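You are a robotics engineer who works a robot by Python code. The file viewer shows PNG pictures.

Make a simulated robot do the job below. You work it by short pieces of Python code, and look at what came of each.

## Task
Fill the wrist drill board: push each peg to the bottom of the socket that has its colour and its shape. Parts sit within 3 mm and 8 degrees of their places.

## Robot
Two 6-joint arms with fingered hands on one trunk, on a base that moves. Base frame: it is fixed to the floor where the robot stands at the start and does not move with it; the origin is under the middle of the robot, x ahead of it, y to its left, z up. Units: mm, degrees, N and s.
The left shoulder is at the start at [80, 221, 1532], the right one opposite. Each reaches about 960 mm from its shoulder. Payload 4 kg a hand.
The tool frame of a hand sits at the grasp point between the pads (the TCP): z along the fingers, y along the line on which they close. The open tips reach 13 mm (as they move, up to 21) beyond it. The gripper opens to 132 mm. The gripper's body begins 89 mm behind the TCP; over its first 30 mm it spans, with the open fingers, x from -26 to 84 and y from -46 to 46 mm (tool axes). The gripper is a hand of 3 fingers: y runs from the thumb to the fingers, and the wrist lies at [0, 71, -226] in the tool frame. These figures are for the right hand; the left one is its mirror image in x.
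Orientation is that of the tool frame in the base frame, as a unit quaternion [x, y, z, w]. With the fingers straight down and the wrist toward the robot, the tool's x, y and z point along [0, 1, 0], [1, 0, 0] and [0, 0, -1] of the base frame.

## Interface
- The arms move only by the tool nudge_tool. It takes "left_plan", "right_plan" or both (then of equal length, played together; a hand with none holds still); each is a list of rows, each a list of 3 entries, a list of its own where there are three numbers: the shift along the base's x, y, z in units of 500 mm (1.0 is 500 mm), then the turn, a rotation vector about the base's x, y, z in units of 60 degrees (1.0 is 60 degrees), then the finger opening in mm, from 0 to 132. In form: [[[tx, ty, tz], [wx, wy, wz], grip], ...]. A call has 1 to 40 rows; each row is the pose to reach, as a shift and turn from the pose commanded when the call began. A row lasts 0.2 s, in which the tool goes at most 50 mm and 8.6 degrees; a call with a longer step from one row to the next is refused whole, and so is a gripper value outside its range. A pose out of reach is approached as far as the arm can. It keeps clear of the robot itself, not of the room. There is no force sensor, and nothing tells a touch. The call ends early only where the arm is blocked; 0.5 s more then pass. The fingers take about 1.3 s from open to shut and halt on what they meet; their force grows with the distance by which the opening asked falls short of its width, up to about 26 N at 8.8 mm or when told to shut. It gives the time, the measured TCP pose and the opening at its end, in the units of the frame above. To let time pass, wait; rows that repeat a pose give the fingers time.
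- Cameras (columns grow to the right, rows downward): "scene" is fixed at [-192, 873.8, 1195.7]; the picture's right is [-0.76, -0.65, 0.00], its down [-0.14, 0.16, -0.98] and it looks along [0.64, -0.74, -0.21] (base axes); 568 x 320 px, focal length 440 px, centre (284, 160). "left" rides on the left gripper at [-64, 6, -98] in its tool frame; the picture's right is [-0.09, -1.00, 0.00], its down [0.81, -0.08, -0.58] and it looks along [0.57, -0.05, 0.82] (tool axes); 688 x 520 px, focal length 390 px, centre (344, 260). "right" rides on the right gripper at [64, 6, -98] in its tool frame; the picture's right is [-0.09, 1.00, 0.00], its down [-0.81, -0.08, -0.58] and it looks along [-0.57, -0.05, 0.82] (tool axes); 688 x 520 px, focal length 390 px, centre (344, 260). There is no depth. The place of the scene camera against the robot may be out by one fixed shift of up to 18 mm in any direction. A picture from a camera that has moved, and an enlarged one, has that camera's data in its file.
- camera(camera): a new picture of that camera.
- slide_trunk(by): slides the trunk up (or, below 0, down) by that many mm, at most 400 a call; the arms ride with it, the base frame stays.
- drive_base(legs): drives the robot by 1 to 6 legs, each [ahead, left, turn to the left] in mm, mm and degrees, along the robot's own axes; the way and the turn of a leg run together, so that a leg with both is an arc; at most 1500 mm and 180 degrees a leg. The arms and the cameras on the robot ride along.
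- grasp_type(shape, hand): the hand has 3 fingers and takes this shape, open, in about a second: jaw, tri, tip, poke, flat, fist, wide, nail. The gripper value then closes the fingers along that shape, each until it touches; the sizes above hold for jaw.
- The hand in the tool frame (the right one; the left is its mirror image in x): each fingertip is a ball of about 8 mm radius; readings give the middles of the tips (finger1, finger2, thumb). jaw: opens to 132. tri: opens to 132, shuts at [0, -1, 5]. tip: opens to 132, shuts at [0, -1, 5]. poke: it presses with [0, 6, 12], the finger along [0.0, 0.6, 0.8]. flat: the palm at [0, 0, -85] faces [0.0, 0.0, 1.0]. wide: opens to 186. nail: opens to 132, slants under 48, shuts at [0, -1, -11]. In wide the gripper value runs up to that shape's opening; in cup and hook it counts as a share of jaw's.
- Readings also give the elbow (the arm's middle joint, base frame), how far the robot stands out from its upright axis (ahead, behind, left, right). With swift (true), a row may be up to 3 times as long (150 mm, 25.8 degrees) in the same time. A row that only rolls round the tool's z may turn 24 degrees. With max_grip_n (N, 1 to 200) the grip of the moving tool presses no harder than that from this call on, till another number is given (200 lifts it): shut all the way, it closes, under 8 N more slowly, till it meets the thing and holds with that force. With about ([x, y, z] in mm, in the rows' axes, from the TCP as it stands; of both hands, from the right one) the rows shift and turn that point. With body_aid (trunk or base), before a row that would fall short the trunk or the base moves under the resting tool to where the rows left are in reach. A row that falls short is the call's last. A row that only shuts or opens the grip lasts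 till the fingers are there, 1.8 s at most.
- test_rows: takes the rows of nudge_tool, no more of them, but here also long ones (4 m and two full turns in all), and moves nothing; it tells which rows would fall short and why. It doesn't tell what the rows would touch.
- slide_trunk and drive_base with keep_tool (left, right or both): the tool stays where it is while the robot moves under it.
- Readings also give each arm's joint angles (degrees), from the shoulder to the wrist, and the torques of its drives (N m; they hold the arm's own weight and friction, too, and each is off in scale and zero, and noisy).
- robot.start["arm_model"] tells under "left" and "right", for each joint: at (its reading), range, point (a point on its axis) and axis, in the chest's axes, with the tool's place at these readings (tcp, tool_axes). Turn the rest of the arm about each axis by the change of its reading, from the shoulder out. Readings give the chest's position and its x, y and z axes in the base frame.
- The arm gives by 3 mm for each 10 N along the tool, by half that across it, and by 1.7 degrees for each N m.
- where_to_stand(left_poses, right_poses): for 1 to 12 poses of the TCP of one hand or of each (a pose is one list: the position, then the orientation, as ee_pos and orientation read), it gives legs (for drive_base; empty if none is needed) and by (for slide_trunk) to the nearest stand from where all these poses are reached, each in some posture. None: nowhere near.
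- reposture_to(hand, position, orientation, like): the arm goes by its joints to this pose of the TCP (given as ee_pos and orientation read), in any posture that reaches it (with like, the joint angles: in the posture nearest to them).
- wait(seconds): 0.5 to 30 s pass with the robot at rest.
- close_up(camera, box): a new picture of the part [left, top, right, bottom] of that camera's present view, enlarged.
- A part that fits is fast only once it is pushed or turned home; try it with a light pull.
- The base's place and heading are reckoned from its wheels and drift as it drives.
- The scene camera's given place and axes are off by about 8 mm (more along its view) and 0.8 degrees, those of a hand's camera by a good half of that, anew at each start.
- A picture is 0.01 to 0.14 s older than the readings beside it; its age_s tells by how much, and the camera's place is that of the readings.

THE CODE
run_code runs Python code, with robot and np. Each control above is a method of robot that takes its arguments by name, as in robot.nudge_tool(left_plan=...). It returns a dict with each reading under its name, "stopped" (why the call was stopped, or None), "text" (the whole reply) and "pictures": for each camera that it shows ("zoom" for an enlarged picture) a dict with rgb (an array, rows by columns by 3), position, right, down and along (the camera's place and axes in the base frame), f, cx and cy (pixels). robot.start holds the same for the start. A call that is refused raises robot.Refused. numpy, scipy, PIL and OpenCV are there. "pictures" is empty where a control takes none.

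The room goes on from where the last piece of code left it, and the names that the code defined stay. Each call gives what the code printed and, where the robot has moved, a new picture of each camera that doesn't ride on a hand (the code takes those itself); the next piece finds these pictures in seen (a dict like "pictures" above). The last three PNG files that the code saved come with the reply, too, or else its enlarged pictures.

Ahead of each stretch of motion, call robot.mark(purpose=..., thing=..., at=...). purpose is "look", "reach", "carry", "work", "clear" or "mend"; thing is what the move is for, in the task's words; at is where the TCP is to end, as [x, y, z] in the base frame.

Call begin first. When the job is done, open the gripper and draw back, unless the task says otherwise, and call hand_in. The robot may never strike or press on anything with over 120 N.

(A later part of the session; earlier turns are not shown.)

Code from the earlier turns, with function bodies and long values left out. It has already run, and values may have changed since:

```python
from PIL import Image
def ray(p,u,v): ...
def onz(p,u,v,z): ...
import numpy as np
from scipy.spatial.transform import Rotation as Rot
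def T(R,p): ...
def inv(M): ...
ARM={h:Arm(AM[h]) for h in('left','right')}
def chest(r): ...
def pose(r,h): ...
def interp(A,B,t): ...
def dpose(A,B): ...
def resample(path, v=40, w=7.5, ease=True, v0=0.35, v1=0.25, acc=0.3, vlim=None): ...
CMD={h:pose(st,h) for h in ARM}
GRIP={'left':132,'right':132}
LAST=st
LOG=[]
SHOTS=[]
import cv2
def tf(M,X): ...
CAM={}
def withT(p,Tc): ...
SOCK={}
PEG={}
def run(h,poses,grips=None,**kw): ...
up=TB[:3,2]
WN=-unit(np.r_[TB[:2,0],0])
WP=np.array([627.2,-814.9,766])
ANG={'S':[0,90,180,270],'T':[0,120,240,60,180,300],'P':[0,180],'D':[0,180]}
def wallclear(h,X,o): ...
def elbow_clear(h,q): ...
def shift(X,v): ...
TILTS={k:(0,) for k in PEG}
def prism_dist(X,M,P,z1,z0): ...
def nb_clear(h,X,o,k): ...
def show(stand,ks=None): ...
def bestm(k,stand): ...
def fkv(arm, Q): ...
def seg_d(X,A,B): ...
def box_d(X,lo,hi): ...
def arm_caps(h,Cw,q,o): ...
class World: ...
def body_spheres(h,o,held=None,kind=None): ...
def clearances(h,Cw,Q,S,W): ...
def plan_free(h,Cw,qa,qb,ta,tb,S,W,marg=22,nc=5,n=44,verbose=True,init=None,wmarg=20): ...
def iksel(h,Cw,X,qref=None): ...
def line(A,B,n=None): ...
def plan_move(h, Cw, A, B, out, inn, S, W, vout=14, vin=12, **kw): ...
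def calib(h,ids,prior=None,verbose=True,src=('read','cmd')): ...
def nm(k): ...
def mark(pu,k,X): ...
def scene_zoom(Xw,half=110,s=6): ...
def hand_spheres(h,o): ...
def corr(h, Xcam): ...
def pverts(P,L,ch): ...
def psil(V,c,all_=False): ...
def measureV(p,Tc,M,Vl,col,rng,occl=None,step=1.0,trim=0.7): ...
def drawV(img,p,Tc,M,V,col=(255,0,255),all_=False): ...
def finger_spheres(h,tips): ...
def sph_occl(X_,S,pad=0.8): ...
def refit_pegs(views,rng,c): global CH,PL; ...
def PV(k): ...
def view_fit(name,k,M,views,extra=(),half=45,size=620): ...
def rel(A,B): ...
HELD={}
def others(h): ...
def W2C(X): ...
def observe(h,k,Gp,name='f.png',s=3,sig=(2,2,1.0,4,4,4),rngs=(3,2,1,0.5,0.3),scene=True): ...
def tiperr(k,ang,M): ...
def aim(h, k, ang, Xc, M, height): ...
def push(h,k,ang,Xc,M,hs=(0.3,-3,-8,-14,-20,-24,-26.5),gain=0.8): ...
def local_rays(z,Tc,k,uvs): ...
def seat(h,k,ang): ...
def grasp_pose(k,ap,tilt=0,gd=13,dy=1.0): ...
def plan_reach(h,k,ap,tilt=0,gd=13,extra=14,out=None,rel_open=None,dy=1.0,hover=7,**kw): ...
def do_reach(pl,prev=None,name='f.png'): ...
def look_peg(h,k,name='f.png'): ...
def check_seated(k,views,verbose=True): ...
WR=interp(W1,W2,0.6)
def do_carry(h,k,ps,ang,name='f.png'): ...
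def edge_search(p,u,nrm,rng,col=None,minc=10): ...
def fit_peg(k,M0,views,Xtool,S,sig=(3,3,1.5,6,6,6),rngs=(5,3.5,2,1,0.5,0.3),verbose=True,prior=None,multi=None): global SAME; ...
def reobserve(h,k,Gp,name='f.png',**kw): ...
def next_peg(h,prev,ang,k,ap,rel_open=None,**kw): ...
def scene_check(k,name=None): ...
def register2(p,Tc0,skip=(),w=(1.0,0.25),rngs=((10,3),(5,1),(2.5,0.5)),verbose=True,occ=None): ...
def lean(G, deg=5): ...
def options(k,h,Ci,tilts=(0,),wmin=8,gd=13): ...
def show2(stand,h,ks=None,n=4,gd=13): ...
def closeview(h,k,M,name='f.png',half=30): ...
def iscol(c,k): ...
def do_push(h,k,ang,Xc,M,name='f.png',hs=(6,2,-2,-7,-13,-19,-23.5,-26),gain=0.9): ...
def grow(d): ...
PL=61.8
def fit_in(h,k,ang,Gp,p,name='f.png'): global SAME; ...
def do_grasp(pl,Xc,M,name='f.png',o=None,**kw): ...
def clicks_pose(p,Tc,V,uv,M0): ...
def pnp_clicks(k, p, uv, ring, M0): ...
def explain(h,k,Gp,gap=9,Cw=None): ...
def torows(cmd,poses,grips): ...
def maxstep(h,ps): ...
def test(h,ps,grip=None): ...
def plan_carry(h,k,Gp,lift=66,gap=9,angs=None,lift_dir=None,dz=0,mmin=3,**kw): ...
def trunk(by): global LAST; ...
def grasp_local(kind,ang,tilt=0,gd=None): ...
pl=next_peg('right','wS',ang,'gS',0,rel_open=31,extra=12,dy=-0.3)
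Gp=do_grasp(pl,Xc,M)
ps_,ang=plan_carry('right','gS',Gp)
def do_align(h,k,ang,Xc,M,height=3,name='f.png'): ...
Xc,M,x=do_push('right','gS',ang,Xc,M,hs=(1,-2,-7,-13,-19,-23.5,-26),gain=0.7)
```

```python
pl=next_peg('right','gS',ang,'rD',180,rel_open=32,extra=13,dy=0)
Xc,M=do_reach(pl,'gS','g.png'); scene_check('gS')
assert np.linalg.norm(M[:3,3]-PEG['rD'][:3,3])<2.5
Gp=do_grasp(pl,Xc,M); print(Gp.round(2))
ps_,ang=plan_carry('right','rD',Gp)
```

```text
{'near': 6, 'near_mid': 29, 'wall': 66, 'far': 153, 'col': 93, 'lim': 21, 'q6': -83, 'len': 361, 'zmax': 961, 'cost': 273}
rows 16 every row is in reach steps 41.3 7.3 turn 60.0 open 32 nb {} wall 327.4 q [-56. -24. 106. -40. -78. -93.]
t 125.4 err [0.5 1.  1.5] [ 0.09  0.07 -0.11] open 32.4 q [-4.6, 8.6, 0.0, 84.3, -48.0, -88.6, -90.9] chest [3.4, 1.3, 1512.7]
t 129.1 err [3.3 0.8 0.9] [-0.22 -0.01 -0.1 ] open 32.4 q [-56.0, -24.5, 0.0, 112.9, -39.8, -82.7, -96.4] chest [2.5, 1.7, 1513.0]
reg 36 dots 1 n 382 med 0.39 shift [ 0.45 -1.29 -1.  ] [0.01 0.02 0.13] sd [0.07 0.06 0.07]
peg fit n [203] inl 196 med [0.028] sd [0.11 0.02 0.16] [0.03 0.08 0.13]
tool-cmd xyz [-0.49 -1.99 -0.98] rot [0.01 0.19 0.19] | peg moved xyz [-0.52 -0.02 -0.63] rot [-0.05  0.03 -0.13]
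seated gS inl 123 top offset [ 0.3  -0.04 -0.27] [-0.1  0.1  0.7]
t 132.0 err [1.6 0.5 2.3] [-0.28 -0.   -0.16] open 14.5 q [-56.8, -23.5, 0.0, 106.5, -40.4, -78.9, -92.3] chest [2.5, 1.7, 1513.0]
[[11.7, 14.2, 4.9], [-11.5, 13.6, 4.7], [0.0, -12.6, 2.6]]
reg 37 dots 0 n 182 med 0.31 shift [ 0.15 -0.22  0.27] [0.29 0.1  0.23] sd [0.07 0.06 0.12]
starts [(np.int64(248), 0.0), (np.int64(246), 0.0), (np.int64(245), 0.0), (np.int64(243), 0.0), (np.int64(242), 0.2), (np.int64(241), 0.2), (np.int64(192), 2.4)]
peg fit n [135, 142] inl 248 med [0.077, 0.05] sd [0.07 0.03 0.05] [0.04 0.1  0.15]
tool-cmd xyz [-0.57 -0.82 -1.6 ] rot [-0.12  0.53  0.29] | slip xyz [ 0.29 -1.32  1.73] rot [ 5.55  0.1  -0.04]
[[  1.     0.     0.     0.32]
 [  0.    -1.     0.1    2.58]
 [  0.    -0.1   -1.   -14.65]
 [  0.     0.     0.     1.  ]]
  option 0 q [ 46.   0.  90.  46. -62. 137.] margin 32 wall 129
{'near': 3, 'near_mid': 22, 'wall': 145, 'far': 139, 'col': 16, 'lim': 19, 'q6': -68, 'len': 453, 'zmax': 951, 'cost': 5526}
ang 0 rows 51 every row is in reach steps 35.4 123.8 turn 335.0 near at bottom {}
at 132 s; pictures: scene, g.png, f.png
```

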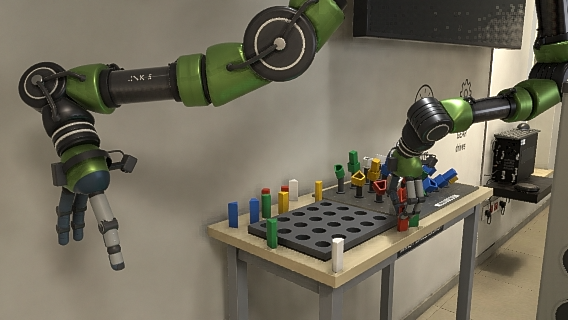

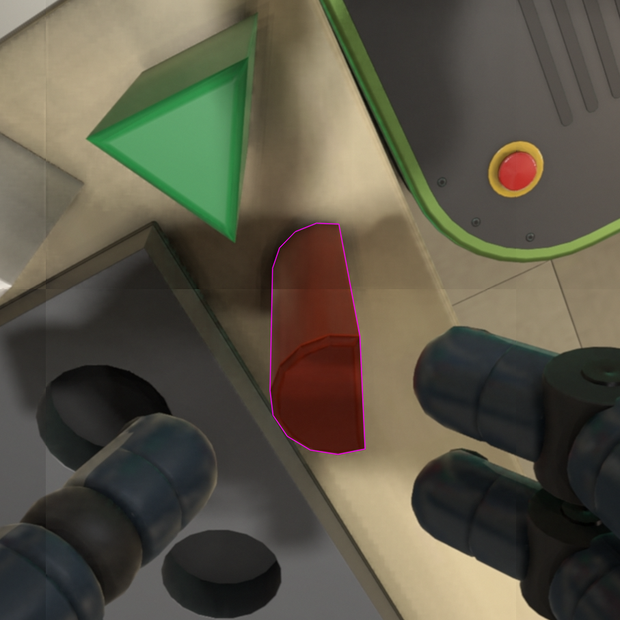

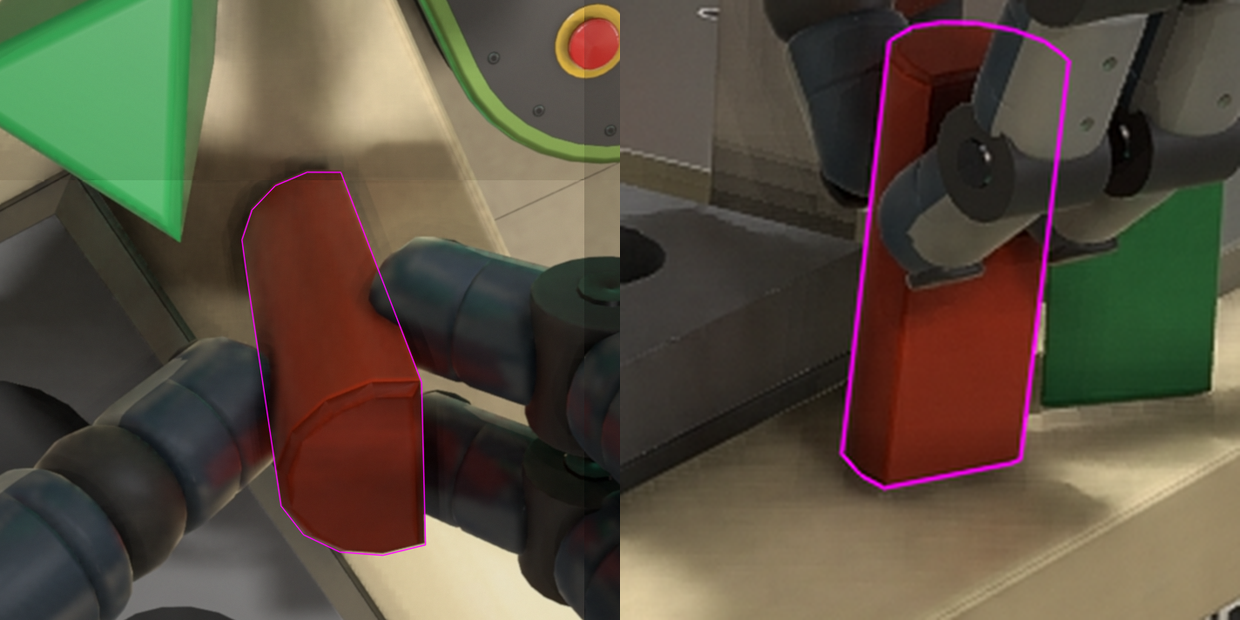

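```python
def chunks(h,poses):
    # as few calls as the row count and the turn allow, of even length
    for n in range(1,6):
        cuts=np.round(np.linspace(0,len(poses),n+1)).astype(int); ok=True; A=CMD[h]
        for a,b in zip(cuts[:-1],cuts[1:]):
            R=torows(A,poses[a:b],[0]*(b-a)); w=np.array([[0,0,0]]+[r[1] for r in R])*60
            if b-a>40 or np.linalg.norm(w,axis=1).max()>179: ok=False
            A=poses[b-1]
        if ok: return list(zip(cuts[:-1],cuts[1:]))
def run(h,poses,grips=None,**kw):
    global LAST
    if grips is None: grips=[GRIP[h]]*len(poses)
    if np.isscalar(grips): grips=[grips]*len(poses)
    for n,(a,b) in enumerate(chunks(h,poses)):
        rows=torows(CMD[h],poses[a:b],grips[a:b])
        if n:
            tx=robot.test_rows(**{h+'_plan':rows})['text']
            if not tx.startswith('every row'): raise RuntimeError(tx)
        r=robot.nudge_tool(**{h+'_plan':rows},**kw); LAST=r
        CMD[h]=poses[b-1].copy(); GRIP[h]=grips[b-1]
        LOG.append((h,CMD[h].copy(),{k:v for k,v in r.items() if k!='pictures'}))
        bad=[k for k in r if 'out of reach' in k or 'short' in k]
        if r['stopped'] or bad: print(r['text']); raise RuntimeError('stopped or short')
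    M=pose(r,h); print('t',r['clock'],'err',(M[:3,3]-CMD[h][:3,3]).round(1),np.degrees(Rot.from_matrix(M[:3,:3]@CMD[h][:3,:3].T).as_rotvec()).round(2),'open',r[h+'_opening'],'q',r[h+'_joint angles'])
    return r
def test(h,ps,grip=None):
    ch=chunks(h,ps); a,b=ch[0]
    r=robot.test_rows(**{h+'_plan':torows(CMD[h],ps[a:b],[GRIP[h] if grip is None else grip]*(b-a))}); s=r['text'].split('\n')[0]
    if not s.startswith('every row'): raise RuntimeError(s)
    return s+' calls %d'%len(ch)+' steps %s %s turn %s'%maxstep(h,ps[a:b])
import inspect
print(chunks('right',ps_),test('right',ps_)); print([x[:3,3].round().tolist() for x in ps_[::3]])
Xc,M,x=do_carry('right','rD',ps_,ang)
```

```text
[(np.int64(0), np.int64(17)), (np.int64(17), np.int64(34)), (np.int64(34), np.int64(51))] every row is in reach calls 3 steps 17.8 7.9 turn 99.0
[[265.0, -66.0, 856.0], [265.0, -66.0, 905.0], [274.0, -85.0, 928.0], [286.0, -107.0, 936.0], [298.0, -130.0, 939.0], [311.0, -152.0, 938.0], [326.0, -173.0, 938.0], [341.0, -196.0, 940.0], [358.0, -219.0, 942.0], [374.0, -243.0, 944.0], [388.0, -265.0, 944.0], [396.0, -284.0, 944.0], [399.0, -308.0, 946.0], [398.0, -340.0, 950.0], [402.0, -377.0, 952.0], [416.0, -416.0, 948.0], [442.0, -456.0, 944.0]]
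t 143.8 err [1.5 0.5 1. ] [-0.16  0.17 -0.06] open 14.3 q [48.1, -0.6, 0.0, 96.5, 44.4, -66.7, 139.8]
[[12.1, 13.7, 4.4], [-12.0, 12.8, 3.8], [0.1, -14.0, 3.7]]
reg 38 dots 11 n 986 med 0.42 shift [0.71 0.03 0.26] [-0.04 -0.07 -0.1 ] sd [0.04 0.03 0.02]
starts [(np.int64(262), 0.0), (np.int64(259), 0.0), (np.int64(257), 0.0), (np.int64(257), 0.0), (np.int64(256), 0.0), (np.int64(255), 0.0), (np.int64(230), 0.1)]
peg fit n [146, 147] inl 259 med [0.047, 0.049] sd [0.08 0.03 0.04] [0.04 0.11 0.16]
tool-cmd xyz [-1.28 -1.02 -0.31] rot [-0.01  0.16  0.03] | slip xyz [0.65 0.79 0.35] rot [-2.7   0.35  1.29]
tip in socket frame [-0.74 -0.24  9.61] rot [-2.71  0.18  1.28]
at 144 s; pictures: scene, f.png
```

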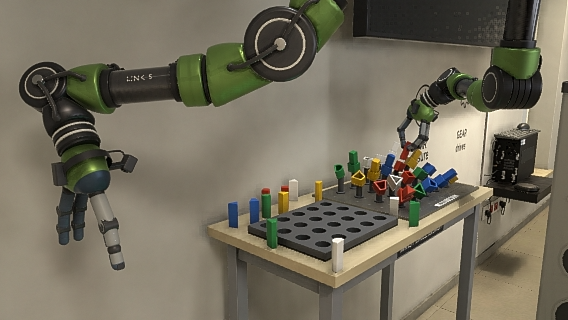

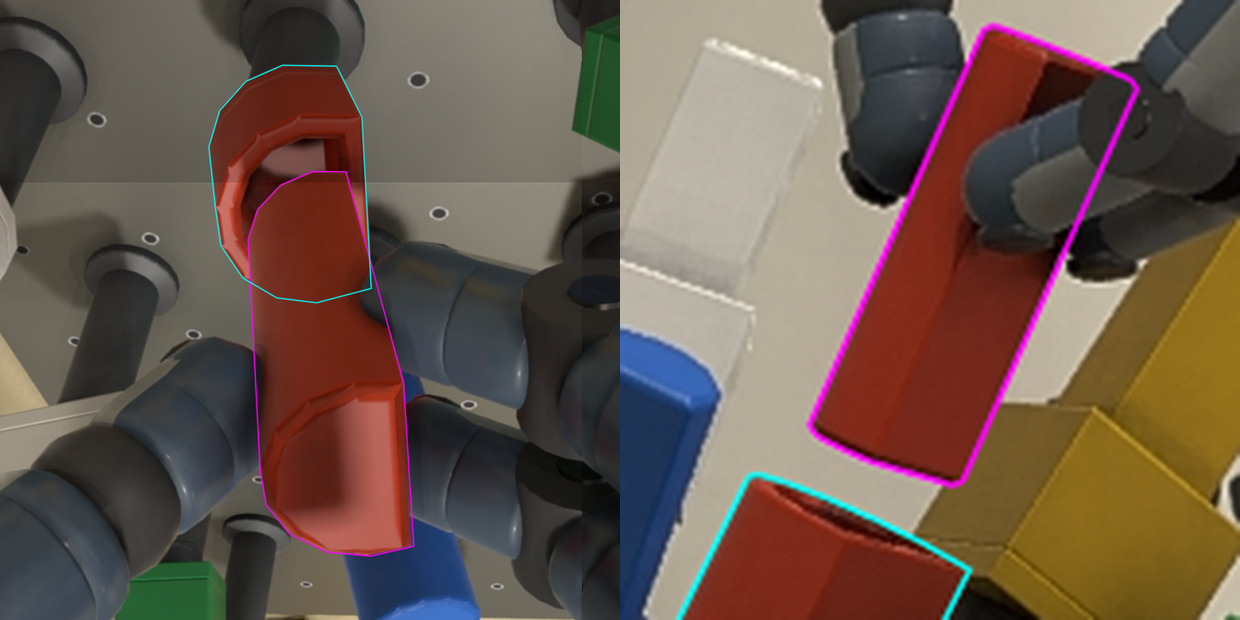

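```python
def chunks(h,poses):
    def reach(A,a):
        R=torows(A,poses[a:a+40],[0]*len(poses[a:a+40])); w=np.array([[0,0,0]]+[r[1] for r in R])*60; n=np.linalg.norm(w,axis=1)[1:]
        bad=np.nonzero(n>179)[0]; return a+(bad[0] if len(bad) else len(n))
    N=len(poses)
    if reach(CMD[h],0)>=N: return [(0,N)]
    c=[b for b in range(1,reach(CMD[h],0)+1) if reach(poses[b-1],b)>=N]
    if c: b=min(c,key=lambda b:abs(b-N/2)); return [(0,b),(b,N)]
    return [(0,N//3),(N//3,2*N//3),(2*N//3,N)]
Xc,M,x=do_push('right','rD',ang,Xc,M)
```

```text
t 145.7 err [0.4 0.6 2.4] [0.11 0.07 0.07] open 14.4 q [47.1, -1.4, 0.0, 91.3, 47.4, -59.6, 136.3]
[[12.1, 13.7, 4.4], [-12.0, 12.8, 3.8], [0.1, -14.0, 3.7]]
reg 39 dots 6 n 694 med 0.39 shift [-0.1  -0.38 -1.1 ] [ 0.08 -0.06 -0.02] sd [0.03 0.03 0.02]
if it did not slip: tip in socket frame [  0.83  -0.04 -23.71] rot [-0.32  0.21  0.13]
inliers/depth [(115, -23.7), (111, -23.9), (111, -24.0), (90, -24.5), (65, -23.9), (64, -24.0)]
tool-cmd xyz [-0.23 -0.93 -2.57] rot [-0.05 -0.02  0.  ]
tip in socket frame [ -0.29  -0.23 -23.74] rot [-0.74  1.48 -0.57]
at 146 s; pictures: scene, f.png
```

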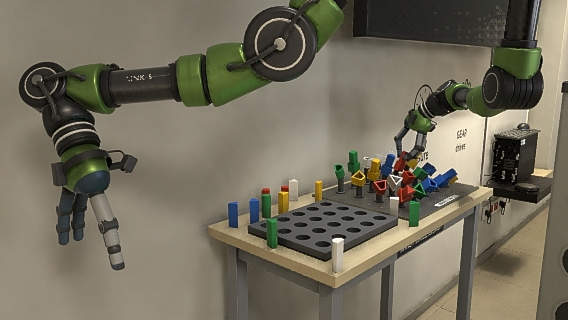

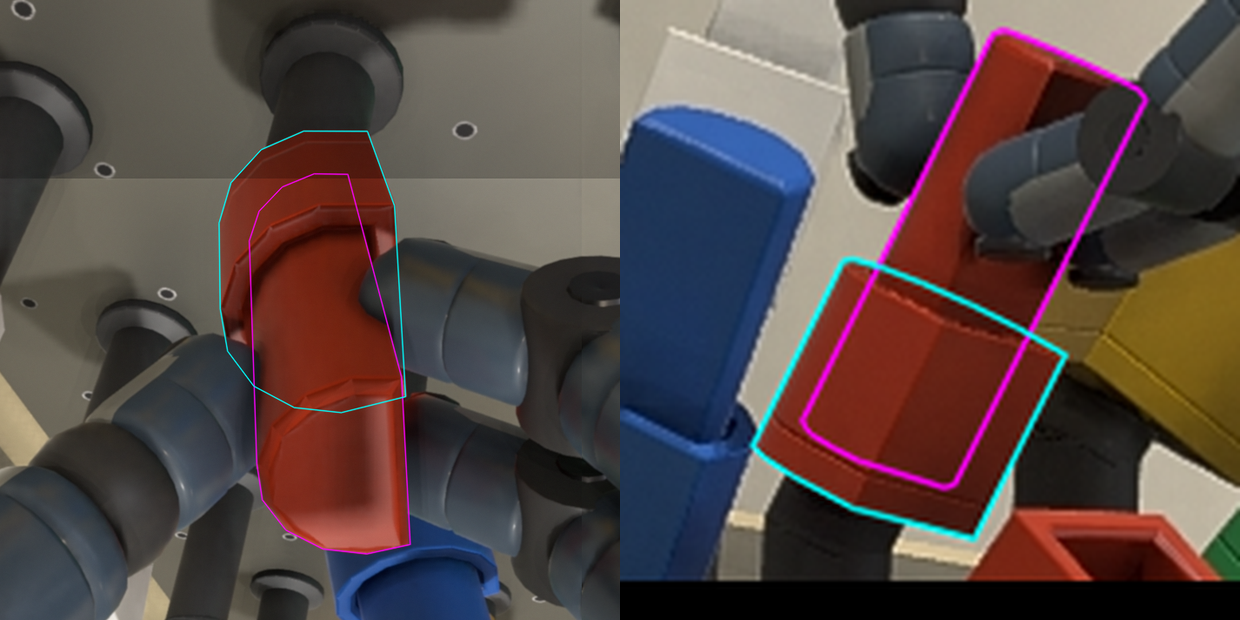

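```python
seat('right','rD',ang)
C00=WR@T(np.eye(3),[3.0,1.0,1532.5])
TILTS['rS']=(0,8,-8,14,-14,20,-20); TILTS['wT']=(12,-12,18,-18,25,-25)
for s in((0,0,-20),(0,-325,-20)):
    for h in('right','left'): show2(s,h,n=5)
for k in('rS','wT'):
  for h in ARM:
    for a in ANG[k[1]]:
        print(k,h,a,[int(wallclear(h,PEG[k]@grasp_local(k[1],a,t,12)[0],grasp_local(k[1],a,t,12)[2]+9)) for t in(-25,-18,-12,-6,0,6,12,18,25)])
```

```text
STAND (0, 0, -20) right
  gD 1  | t0 0>0 m17 w22 q7 -98>151  
  rS 3  | t-20 90>180 m9 w11 q7 -64>9 {'gD': -4.3}  | t-20 90>90 m8 w11 q7 -64>66 {'gD': -4.3}  | t-20 90>0 m40 w11 q7 -64>112 {'gD': -4.3} {'IsbP': 3.1}
  wT 6  | t-18 240>240 m15 w0 q7 -26>-42   | t-18 240>120 m5 w0 q7 -26>29   | t-25 240>120 m2 w2 q7 -21>37   | t-25 240>0 m16 w2 q7 -21>92   | rev t-25 300>120 m17 w-2 q7 -80>1  
  gP 1  | rev t0 180>0 m24 w99 q7 65>119  
  wD 1  | t0 0>0 m5 w258 q7 58>-164  
  gT 5  | t0 240>0 m4 w331 q7 -165>-2 {'wP': 1.6}  | rev t0 180>120 m11 w330 q7 -88>-36   | rev t0 300>240 m21 w294 q7 98>21   | rev t0 180>0 m21 w330 q7 -88>21   | rev t0 300>0 m11 w294 q7 98>-36  
STAND (0, 0, -20) left
  bP 1  | rev t0 180>0 m22 w23 q7 138>124  
  gD 1  | t0 0>0 m7 w22 q7 162>-88  
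  yP 1  | rev t0 180>0 m17 w32 q7 -137>18 {'rS': -1.4} 
  rP 2  | rev t0 180>0 m27 w10 q7 -88>9   | rev t10 180>0 m24 w16 q7 -87>22 {'rS': 3.8} 
  wT 2  | rev t25 60>120 m30 w8 q7 -45>-35   | rev t25 60>0 m30 w8 q7 -45>104  
  gT 12  | t0 120>120 m26 w294 q7 128>127   | t0 240>120 m17 w331 q7 -82>-49 {'wP': 1.6}  | t0 120>0 m19 w294 q7 128>32   | t0 240>240 m19 w331 q7 -82>32 {'wP': 1.6}  | t0 120>240 m17 w294 q7 128>-49  
STAND (0, -325, -20) right
  gT 8  | t0 240>120 m17 w331 q7 -119>-88 {'wP': 1.6}  | t0 0>120 m26 w261 q7 88>127 {'wP': -0.0}  | t0 0>0 m17 w261 q7 88>-88 {'wP': -0.0}  | t0 240>240 m26 w331 q7 -119>127 {'wP': 1.6}  | rev t0 180>240 m12 w330 q7 -67>-151  
  wP 1  | rev t0 180>0 m25 w280 q7 -130>98 {'gT': -9.8} 
STAND (0, -325, -20) left
  bT 2  | t0 120>0 m10 w10 q7 116>-158   | rev t0 180>240 m20 w23 q7 -146>129 {'bP': -7.9} 
  bP 1  | rev t0 180>0 m29 w23 q7 96>102  
  gD 1  | t0 0>0 m33 w22 q7 114>-133  
  rP 2  | rev t0 180>0 m20 w10 q7 -128>-43   | rev t10 180>0 m28 w16 q7 -131>-29 {'rS': 3.8} 
  wT 7  | rev t12 60>240 m20 w4 q7 -93>1   | rev t18 60>240 m19 w6 q7 -90>9   | rev t12 60>0 m31 w4 q7 -93>67   | rev t25 60>240 m16 w8 q7 -86>19   | rev t18 60>0 m26 w6 q7 -90>73  
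  yD 1  | rev t0 180>0 m17 w34 q7 -151>-126  
  gP 1  | rev t0 180>0 m12 w99 q7 -66>-115  
  gT 5  | t0 240>120 m19 w331 q7 -122>-46 {'wP': 1.6}  | t0 240>240 m24 w331 q7 -122>13 {'wP': 1.6}  | t0 240>0 m23 w331 q7 -122>36 {'wP': 1.6}  | rev t0 300>120 m14 w323 q7 -70>-15   | rev t0 300>240 m14 w323 q7 -70>30  
rS left 0 [-37, -52, -64, -77, -91, -104, -117, -130, -144]
rS left 90 [2, -10, -21, -31, -41, -50, -59, -66, -74]
rS left 180 [-34, -27, -21, -18, -15, -12, -10, -7, -4]
rS left 270 [-152, -130, -110, -90, -70, -50, -30, -11, 3]
rS right 0 [-37, -52, -64, -77, -91, -104, -117, -130, -144]
rS right 90 [13, 10, 6, 1, -7, -17, -32, -52, -74]
rS right 180 [-41, -36, -31, -25, -19, -13, -10, -7, -4]
rS right 270 [-152, -130, -110, -90, -70, -50, -30, -15, -2]
wT left 0 [-34, -34, -33, -32, -32, -31, -30, -30, -29]
wT left 120 [-159, -139, -120, -101, -82, -63, -44, -25, -5]
wT left 240 [-11, -25, -37, -49, -66, -89, -111, -132, -157]
wT left 60 [-104, -80, -59, -36, -17, -6, 4, 6, 8]
wT left 180 [-94, -98, -101, -104, -107, -110, -113, -116, -120]
wT left 300 [-7, -19, -30, -39, -49, -57, -65, -72, -80]
wT right 0 [-34, -34, -33, -32, -32, -31, -30, -30, -29]
wT right 120 [-159, -139, -120, -101, -82, -63, -44, -25, -9]
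wT right 240 [2, 0, -22, -44, -66, -89, -111, -132, -157]
wT right 60 [-104, -86, -78, -68, -58, -48, -36, -24, -10]
wT right 180 [-94, -98, -101, -104, -107, -110, -113, -116, -120]
wT right 300 [-1, -4, -8, -12, -18, -28, -37, -55, -76]
at 146 s; pictures: none, as the robot has not moved
```

```python
def cr_(p,box,s): 
    a=p['rgb'][box[1]:box[3],box[0]:box[2]]; return cv2.resize(a,None,fx=s,fy=s,interpolation=cv2.INTER_CUBIC)
a=cr_(SHOTS[3],(450,0,690,160),4); b=cr_(SHOTS[4],(820,0,1060,280),4)
im=np.zeros((1120,1920,3),np.uint8); im[:640,:960]=a; im[:,960:]=b; Image.fromarray(np.clip(im*1.5,0,255).astype(np.uint8)).save('f.png')
```

```text
at 146 s; pictures: f.png
```

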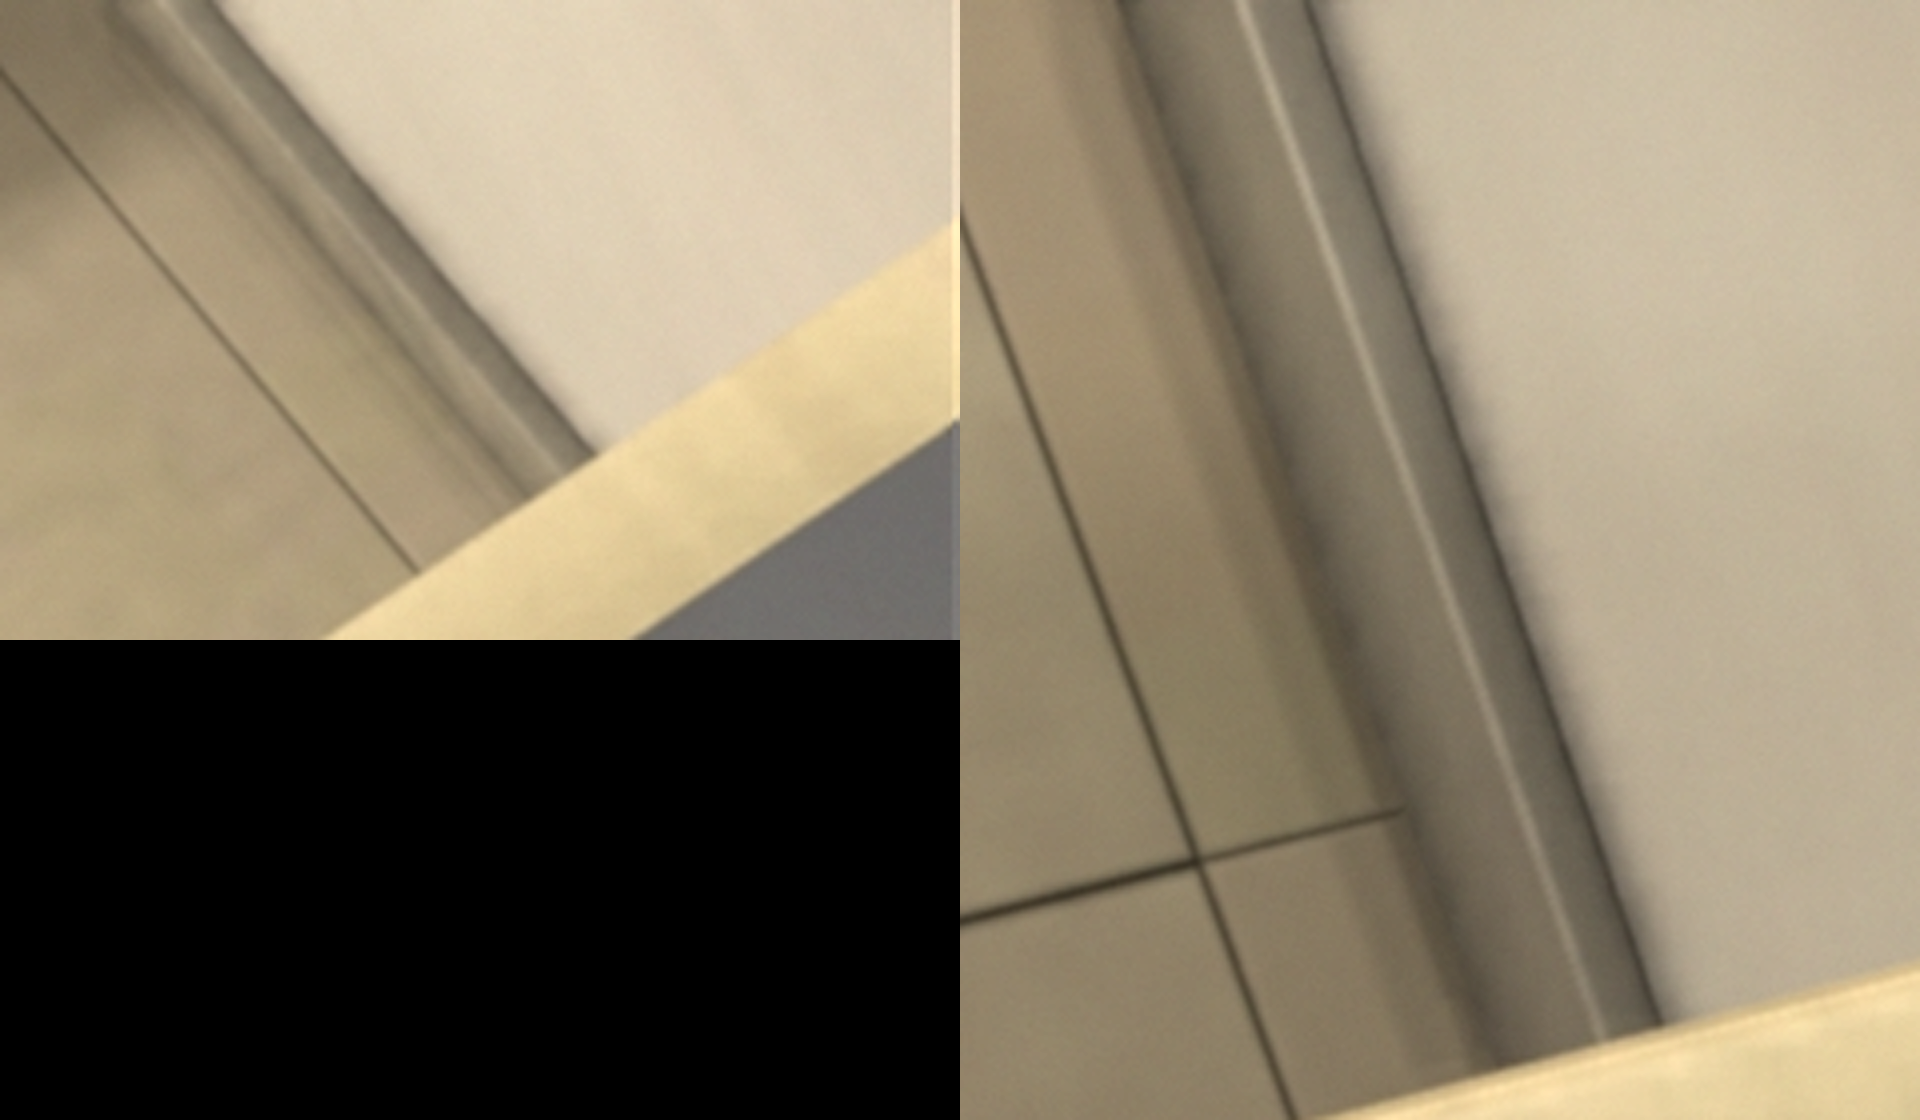

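```python
d0=withT(SHOTS[3],CAM[3]); e0=withT(SHOTS[4],CAM[4])
def line3(a,b):
    ra=[ray(d0,450+u/4,v/4) for u,v in a]; rb=[ray(e0,820+(u-960)/4,v/4) for u,v in b]; n=np.cross(*ra)
    return [e0['position']+r_*((d0['position']-e0['position'])@n)/(r_@n) for r_ in rb]
for nme,a,b in(('wall',[(207,0),(597,455)],[(1307,0),(1662,1025)]),('skirt',[(158,0),(563,475)],[(1240,0),(1603,1042)]),('tile',[(0,70),(420,572)],[(960,228),(1295,1118)])):
    P=line3(a,b); print(nme,[p_.round(1) for p_ in P],[round(float((p_-WP)@WN),1) for p_ in P])
P=[onz(e0,820+(u-960)/4,v/4,0) for u,v in[(960,228),(1295,1118)]]+[onz(d0,450+u/4,v/4,0) for u,v in [(0,70),(420,572)]]; print([(p_.round(1),round(float((p_-WP)@WN),1)) for p_ in P])
```

```text
wall [array([678.7, 442.1,  41.7]), array([675.4, 292.9,  36.4])] [-8.7, -10.5]
skirt [array([666.3, 442.8,  47.6]), array([663. , 292.7,  41.2])] [3.7, 1.9]
tile [array([627.8, 435.1, -11.3]), array([622.3, 299.6,  -5. ])] [42.0, 42.8]
[(array([624.5, 432.7,   0. ]), 45.2), (array([620.8, 299.1,   0. ]), 44.3), (array([ 650.9, 1194. ,    0. ]), 44.7), (array([643.9, 981.2,   0. ]), 44.4)]
at 146 s; pictures: none, as the robot has not moved
```

```python
pl=next_peg('right','rD',ang,'gP',180,rel_open=30,extra=12,dy=0)
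Xc,M=do_reach(pl,'rD','g.png'); scene_check('rD')
assert np.linalg.norm(M[:3,3]-PEG['gP'][:3,3])<2.5
Gp=do_grasp(pl,Xc,M); print(Gp.round(2))
ps_,ang=plan_carry('right','gP',Gp)
```

```text
{'near': 5, 'near_mid': 21, 'wall': 97, 'far': 138, 'col': 83, 'lim': 23, 'q6': -64, 'len': 677, 'zmax': 954, 'cost': 1396}
rows 26 every row is in reach calls 1 steps 34.2 7.8 turn 156.0 open 30 nb {} wall 99.2 q [-43.  40.  26.  40. -79.  65.]
t 147.2 err [ 1.9 -0.3  2.1] [-0.13  0.02  0.03] open 29.5 q [47.0, -1.4, 0.0, 91.1, 47.4, -59.4, 136.1]
t 152.9 err [0.9 1.3 0.7] [-0.1   0.07 -0.23] open 28.7 q [-43.1, 33.2, 0.0, 44.3, 38.9, -88.1, 73.0]
reg 40 dots 0 n 139 med 0.26 shift [0.65 0.82 1.59] [ 0.12 -0.13  0.04] sd [0.1  0.21 0.09]
peg fit n [234] inl 228 med [0.021] sd [0.08 0.02 0.13] [0.03 0.06 0.13]
tool-cmd xyz [0.16 0.23 0.26] rot [0.07 0.01 0.33] | peg moved xyz [ 0.02 -0.03 -0.09] rot [ 0.12  0.11 -0.23]
seated rD inl 103 top offset [ 0.32 -0.63 -0.01] [ 0.3 -0.1  1.9]
t 156.3 err [1.3 0.  1.7] [-0.04  0.22 -0.32] open 16.8 q [-43.1, 37.7, 0.0, 30.4, 39.5, -80.7, 67.0]
[[12.3, 16.6, 4.5], [-12.1, 15.5, 5.7], [0.1, -15.4, 3.0]]
reg 41 dots 0 n 17 med 0.79 shift [ 0.12 -0.5   0.37] [0.1  0.09 0.1 ] sd [0.8  0.79 0.89]
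starts [(np.int64(228), 0.0), (np.int64(228), 0.0), (np.int64(227), 0.0), (np.int64(227), 0.0), (np.int64(222), 0.2), (np.int64(194), 0.3), (np.int64(168), 0.6)]
peg fit n [181, 120] inl 230 med [0.06, 0.045] sd [0.07 0.03 0.05] [0.05 0.07 0.19]
tool-cmd xyz [ 1.06  1.39 -0.95] rot [ 0.02 -0.07  0.35] | slip xyz [-1.65 -1.78  1.01] rot [ 4.58 -0.41 -1.45]
[[ 1.000e+00  2.000e-02 -1.000e-02 -1.800e+00]
 [ 3.000e-02 -1.000e+00  8.000e-02  2.720e+00]
 [-1.000e-02 -8.000e-02 -1.000e+00 -1.395e+01]
 [ 0.000e+00  0.000e+00  0.000e+00  1.000e+00]]
  option 0 q [ 63. -11.  93.  65. -62. 120.] margin 40 wall 222
{'near': 0, 'near_mid': 21, 'wall': 99, 'far': 141, 'col': 16, 'lim': 21, 'q6': -69, 'len': 677, 'zmax': 948, 'cost': 1461}
ang 0 rows 28 every row is in reach calls 1 steps 33.8 7.8 turn 161.0 near at bottom {}
at 156 s; pictures: scene, g.png, f.png
```

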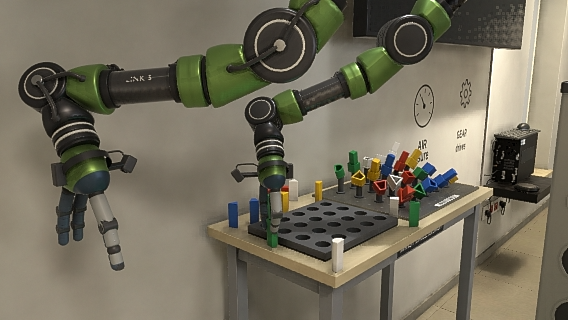

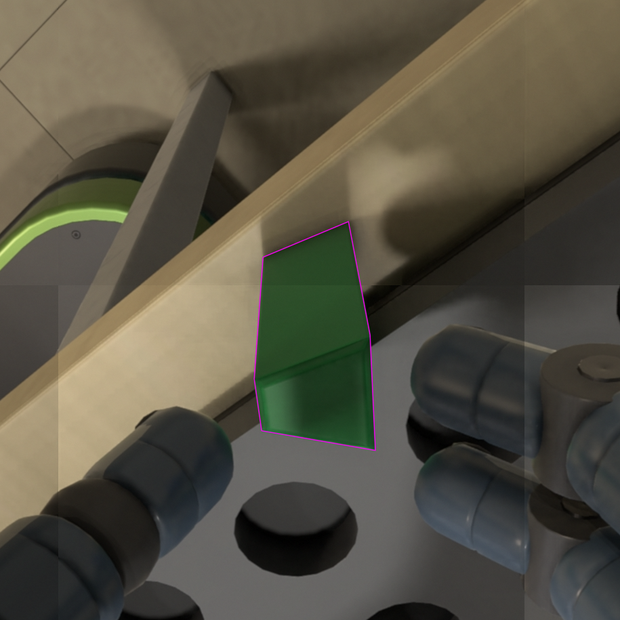

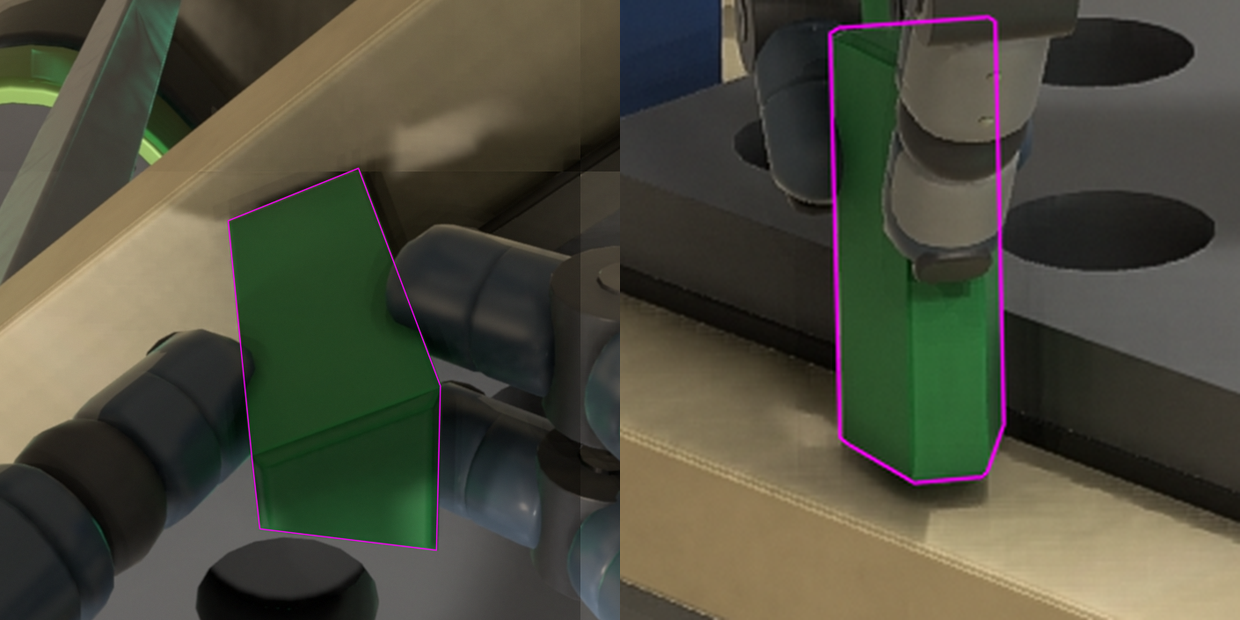

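```python
Xc,M,x=do_carry('right','gP',ps_,ang)
```

```text
t 162.9 err [-0.1 -0.   1.1] [ 0.08  0.13 -0.07] open 17.1 q [66.3, -11.8, 0.0, 99.0, 63.3, -67.7, 122.8]
[[11.8, 15.5, 5.1], [-12.1, 15.5, 5.7], [0.1, -15.4, 3.0]]
reg 42 dots 9 n 997 med 0.44 shift [-0.44 -0.36  0.35] [-0.    0.04 -0.01] sd [0.04 0.03 0.03]
starts [(np.int64(301), 0.0), (np.int64(301), 0.0), (np.int64(301), 0.0), (np.int64(301), 0.0), (np.int64(301), 0.0), (np.int64(301), 0.0), (np.int64(301), 0.0)]
peg fit n [174, 165] inl 298 med [0.02, 0.04] sd [0.05 0.02 0.03] [0.04 0.07 0.16]
tool-cmd xyz [-0.23 -0.59 -0.48] rot [-0.14 -0.01  0.1 ] | slip xyz [1.17 0.44 1.22] rot [-0.82  0.25 -0.23]
tip in socket frame [ 0.72  0.32 10.67] rot [-0.96  0.25 -0.33]
at 163 s; pictures: scene, f.png
```

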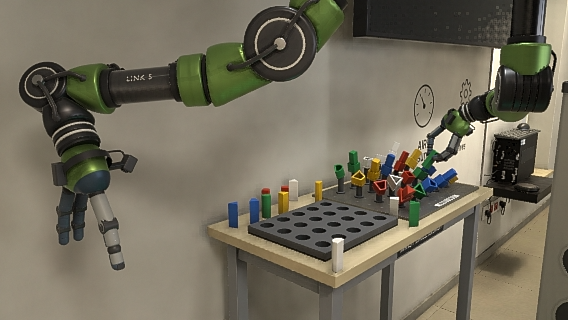

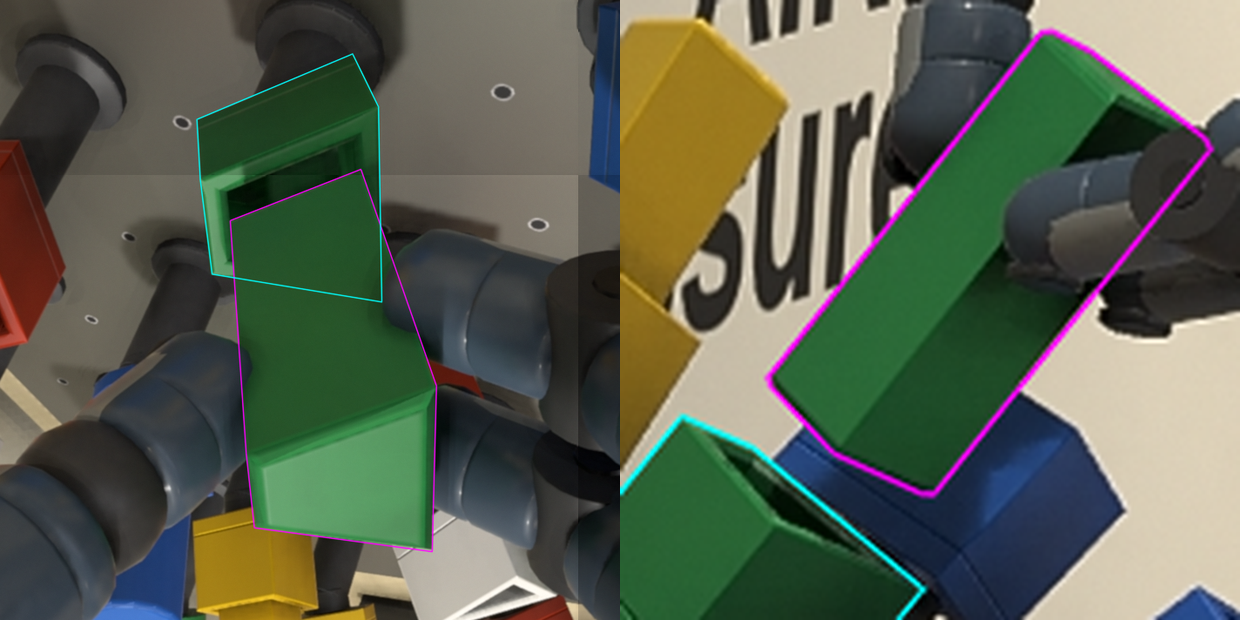

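```python
Xc,M,x=do_push('right','gP',ang,Xc,M)
assert x[2]<-23.2
pl=next_peg('right','gP',ang,'wT',240,tilt=-21,gd=12,extra=8,dy=0.5,wmarg=28)
print([x[:3,3].round().tolist() for x in pl['ps']])
S=hand_spheres('right',pl['o']); wd=(tf(pl['X'],S[:,:3])-WP)@WN-S[:,3]; print(wd.round())
```

```text
t 164.8 err [ 0.3 -1.1  3.7] [-0.28  0.12  0.04] open 17.1 q [62.6, -11.4, 0.0, 93.5, 65.8, -61.7, 118.5]
[[11.8, 15.5, 5.1], [-11.7, 15.1, 3.8], [0.1, -15.8, 3.6]]
reg 43 dots 8 n 848 med 0.47 shift [ 0.9  -0.55 -0.23] [-0.01  0.07  0.03] sd [0.03 0.03 0.02]
if it did not slip: tip in socket frame [  0.54   0.51 -23.26] rot [-0.1  -0.22  0.22]
inliers/depth [(124, -23.5), (70, -23.5), (65, -23.5), (63, -23.5), (56, -23.7), (41, -23.3)]
tool-cmd xyz [ 0.04 -0.89 -3.25] rot [-0.15  0.25 -0.14]
tip in socket frame [ -0.09  -0.13 -23.53] rot [-1.93  0.02 -0.11]
{'near': 4, 'near_mid': 22, 'wall': -1, 'far': 110, 'col': 72, 'lim': 7, 'q6': -66, 'len': 494, 'zmax': 962, 'cost': 3081}
rows 39 every row is in reach calls 2 steps 17.4 7.9 turn 127.0 open 18.2 nb {} wall 1.9 q [-25.  36.  29. -39. -89. -24.]
[[380.0, -446.0, 883.0], [376.0, -448.0, 889.0], [370.0, -451.0, 900.0], [362.0, -454.0, 915.0], [362.0, -446.0, 930.0], [365.0, -436.0, 940.0], [369.0, -427.0, 947.0], [374.0, -417.0, 953.0], [379.0, -408.0, 957.0], [385.0, -398.0, 960.0], [392.0, -388.0, 962.0], [399.0, -378.0, 962.0], [406.0, -367.0, 962.0], [414.0, -357.0, 962.0], [421.0, -346.0, 961.0], [428.0, -335.0, 961.0], [435.0, -324.0, 961.0], [442.0, -313.0, 960.0], [449.0, -302.0, 959.0], [457.0, -290.0, 958.0], [464.0, -278.0, 956.0], [472.0, -267.0, 953.0], [480.0, -255.0, 949.0], [488.0, -243.0, 946.0], [496.0, -231.0, 942.0], [504.0, -219.0, 938.0], [512.0, -206.0, 934.0], [519.0, -194.0, 930.0], [525.0, -182.0, 926.0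], [532.0, -170.0, 922.0], [539.0, -158.0, 919.0], [547.0, -147.0, 915.0], [557.0, -136.0, 912.0], [569.0, -126.0, 909.0], [582.0, -116.0, 908.0], [595.0, -107.0, 907.0], [609.0, -97.0, 906.0], [620.0, -90.0, 898.0], [621.0, -89.0, 887.0], [621.0, -89.0, 881.0]]
[ 24.  24.  23.  25.  25.  36.  45.   3.   3.   2.   4.   5.  15.  24.
  26.  31.  35.  43.  49.  53.  56.  23. 105.  95.  35.  32.  10.]
at 165 s; pictures: scene, f.png
```

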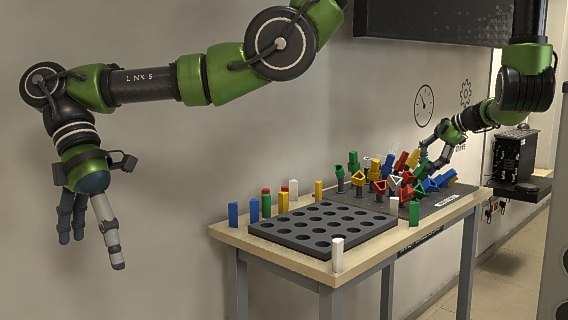

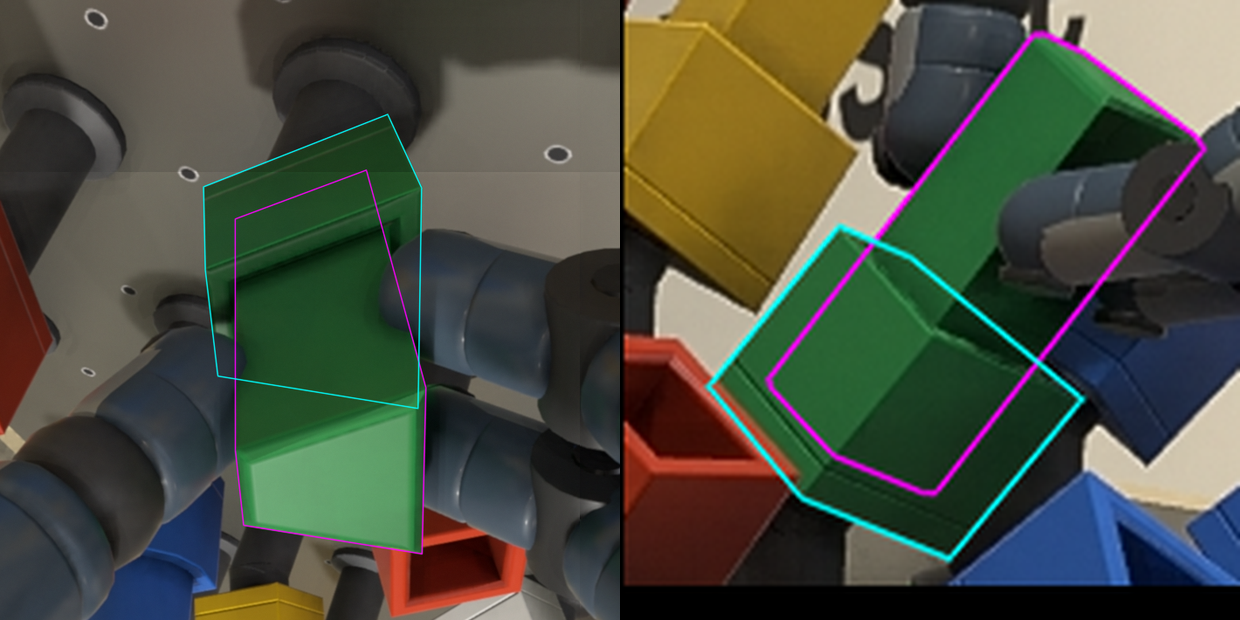

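```python
def plan_reach(h,k,ap,tilt=0,gd=13,extra=14,out=None,rel_open=None,dy=1.0,hover=7,side=(0,0,0),**kw):
    Cw=WR@chest(LAST); A=WR@CMD[h]; X,w=grasp_pose(k,ap,tilt,gd,dy); o=w+extra
    B=shift(X,up*(gd+13+hover)+np.array(side)); S=body_spheres(h,max(o,rel_open or 0,GRIP[h])); W=World(other=[(tf(WR,a),tf(WR,b),r) for a,b,r in others(h)])
    path,vl,ix,info=plan_move(h,Cw,A,B,out,-up*10,S,W,vout=16,vin=14,**kw)
    ps,us=resample([W2C(x) for x in path],44,8,vlim=vl); ps[-1]=W2C(B)
    g0=rel_open or GRIP[h]; gr=list(np.interp(us,[ix[0]+5,ix[0]+80],[g0,o]))
    if abs(g0-o)<3: gr=[g0]*len(ps); o=g0
    print('rows',len(ps),test(h,ps),'open',round(o,1),'nb',nb_clear(h,X,o,k),'wall',round(wallclear(h,X,o),1),'q',np.degrees(iksel(h,Cw,X)).round())
    if rel_open: ps=[CMD[h].copy()]+ps; gr=[rel_open]+gr
    return dict(h=h,k=k,ps=ps,gr=gr,X=X,o=o,nrel=(int((us<=ix[0]).sum())+1 if rel_open else 0),args=(ap,tilt,gd,dy))
pl=next_peg('right','gP',ang,'wT',240,tilt=-21,gd=12,extra=10,dy=0.5,wmarg=28,hover=13,side=WN*5)
Xc,M=do_reach(pl,'gP','g.png'); scene_check('gP')
Image.fromarray(SHOTS[-1]['rgb']).resize((1032,780)).save('a.png'); sz=scene_zoom(PEG['wT'][:3,3]+[0,0,110],190); Image.fromarray(sz['rgb']).save('s.png')
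```

```text
{'near': 4, 'near_mid': 22, 'wall': 4, 'far': 158, 'col': 30, 'lim': 7, 'q6': -66, 'len': 482, 'zmax': 951, 'cost': 3095}
rows 39 every row is in reach calls 2 steps 17.1 7.9 turn 128.0 open 20.2 nb {} wall 1.5 q [-25.  36.  29. -39. -89. -24.]
t 165.9 err [ 0.2 -0.6  0.6] [-0.12  0.38  0.29] open 32.4 q [62.4, -11.3, 0.0, 93.2, 65.8, -61.5, 118.3]
t 174.8 err [0.9 1.3 1.4] [-0.    0.04  0.01] open 19.1 q [-25.0, 28.4, 0.0, 50.9, -39.4, -99.8, -32.4]
reg 44 dots 0 n 156 med 0.34 shift [-0.74 -0.4   0.25] [ 0.06 -0.11  0.21] sd [0.17 0.14 0.08]
peg fit n [205] inl 200 med [0.016] sd [0.07 0.13 0.13] [0.07 0.05 0.1 ]
tool-cmd xyz [-0.43  0.64 -0.67] rot [-0.03  0.09  0.22] | peg moved xyz [-0.08 -0.26 -0.04] rot [-0.14 -0.04 -0.27]
seated gP inl 116 top offset [ 0.47 -0.71  0.07] [ 0.4 -0.1  3.9]
at 175 s; pictures: scene, g.png, a.png, s.png
```

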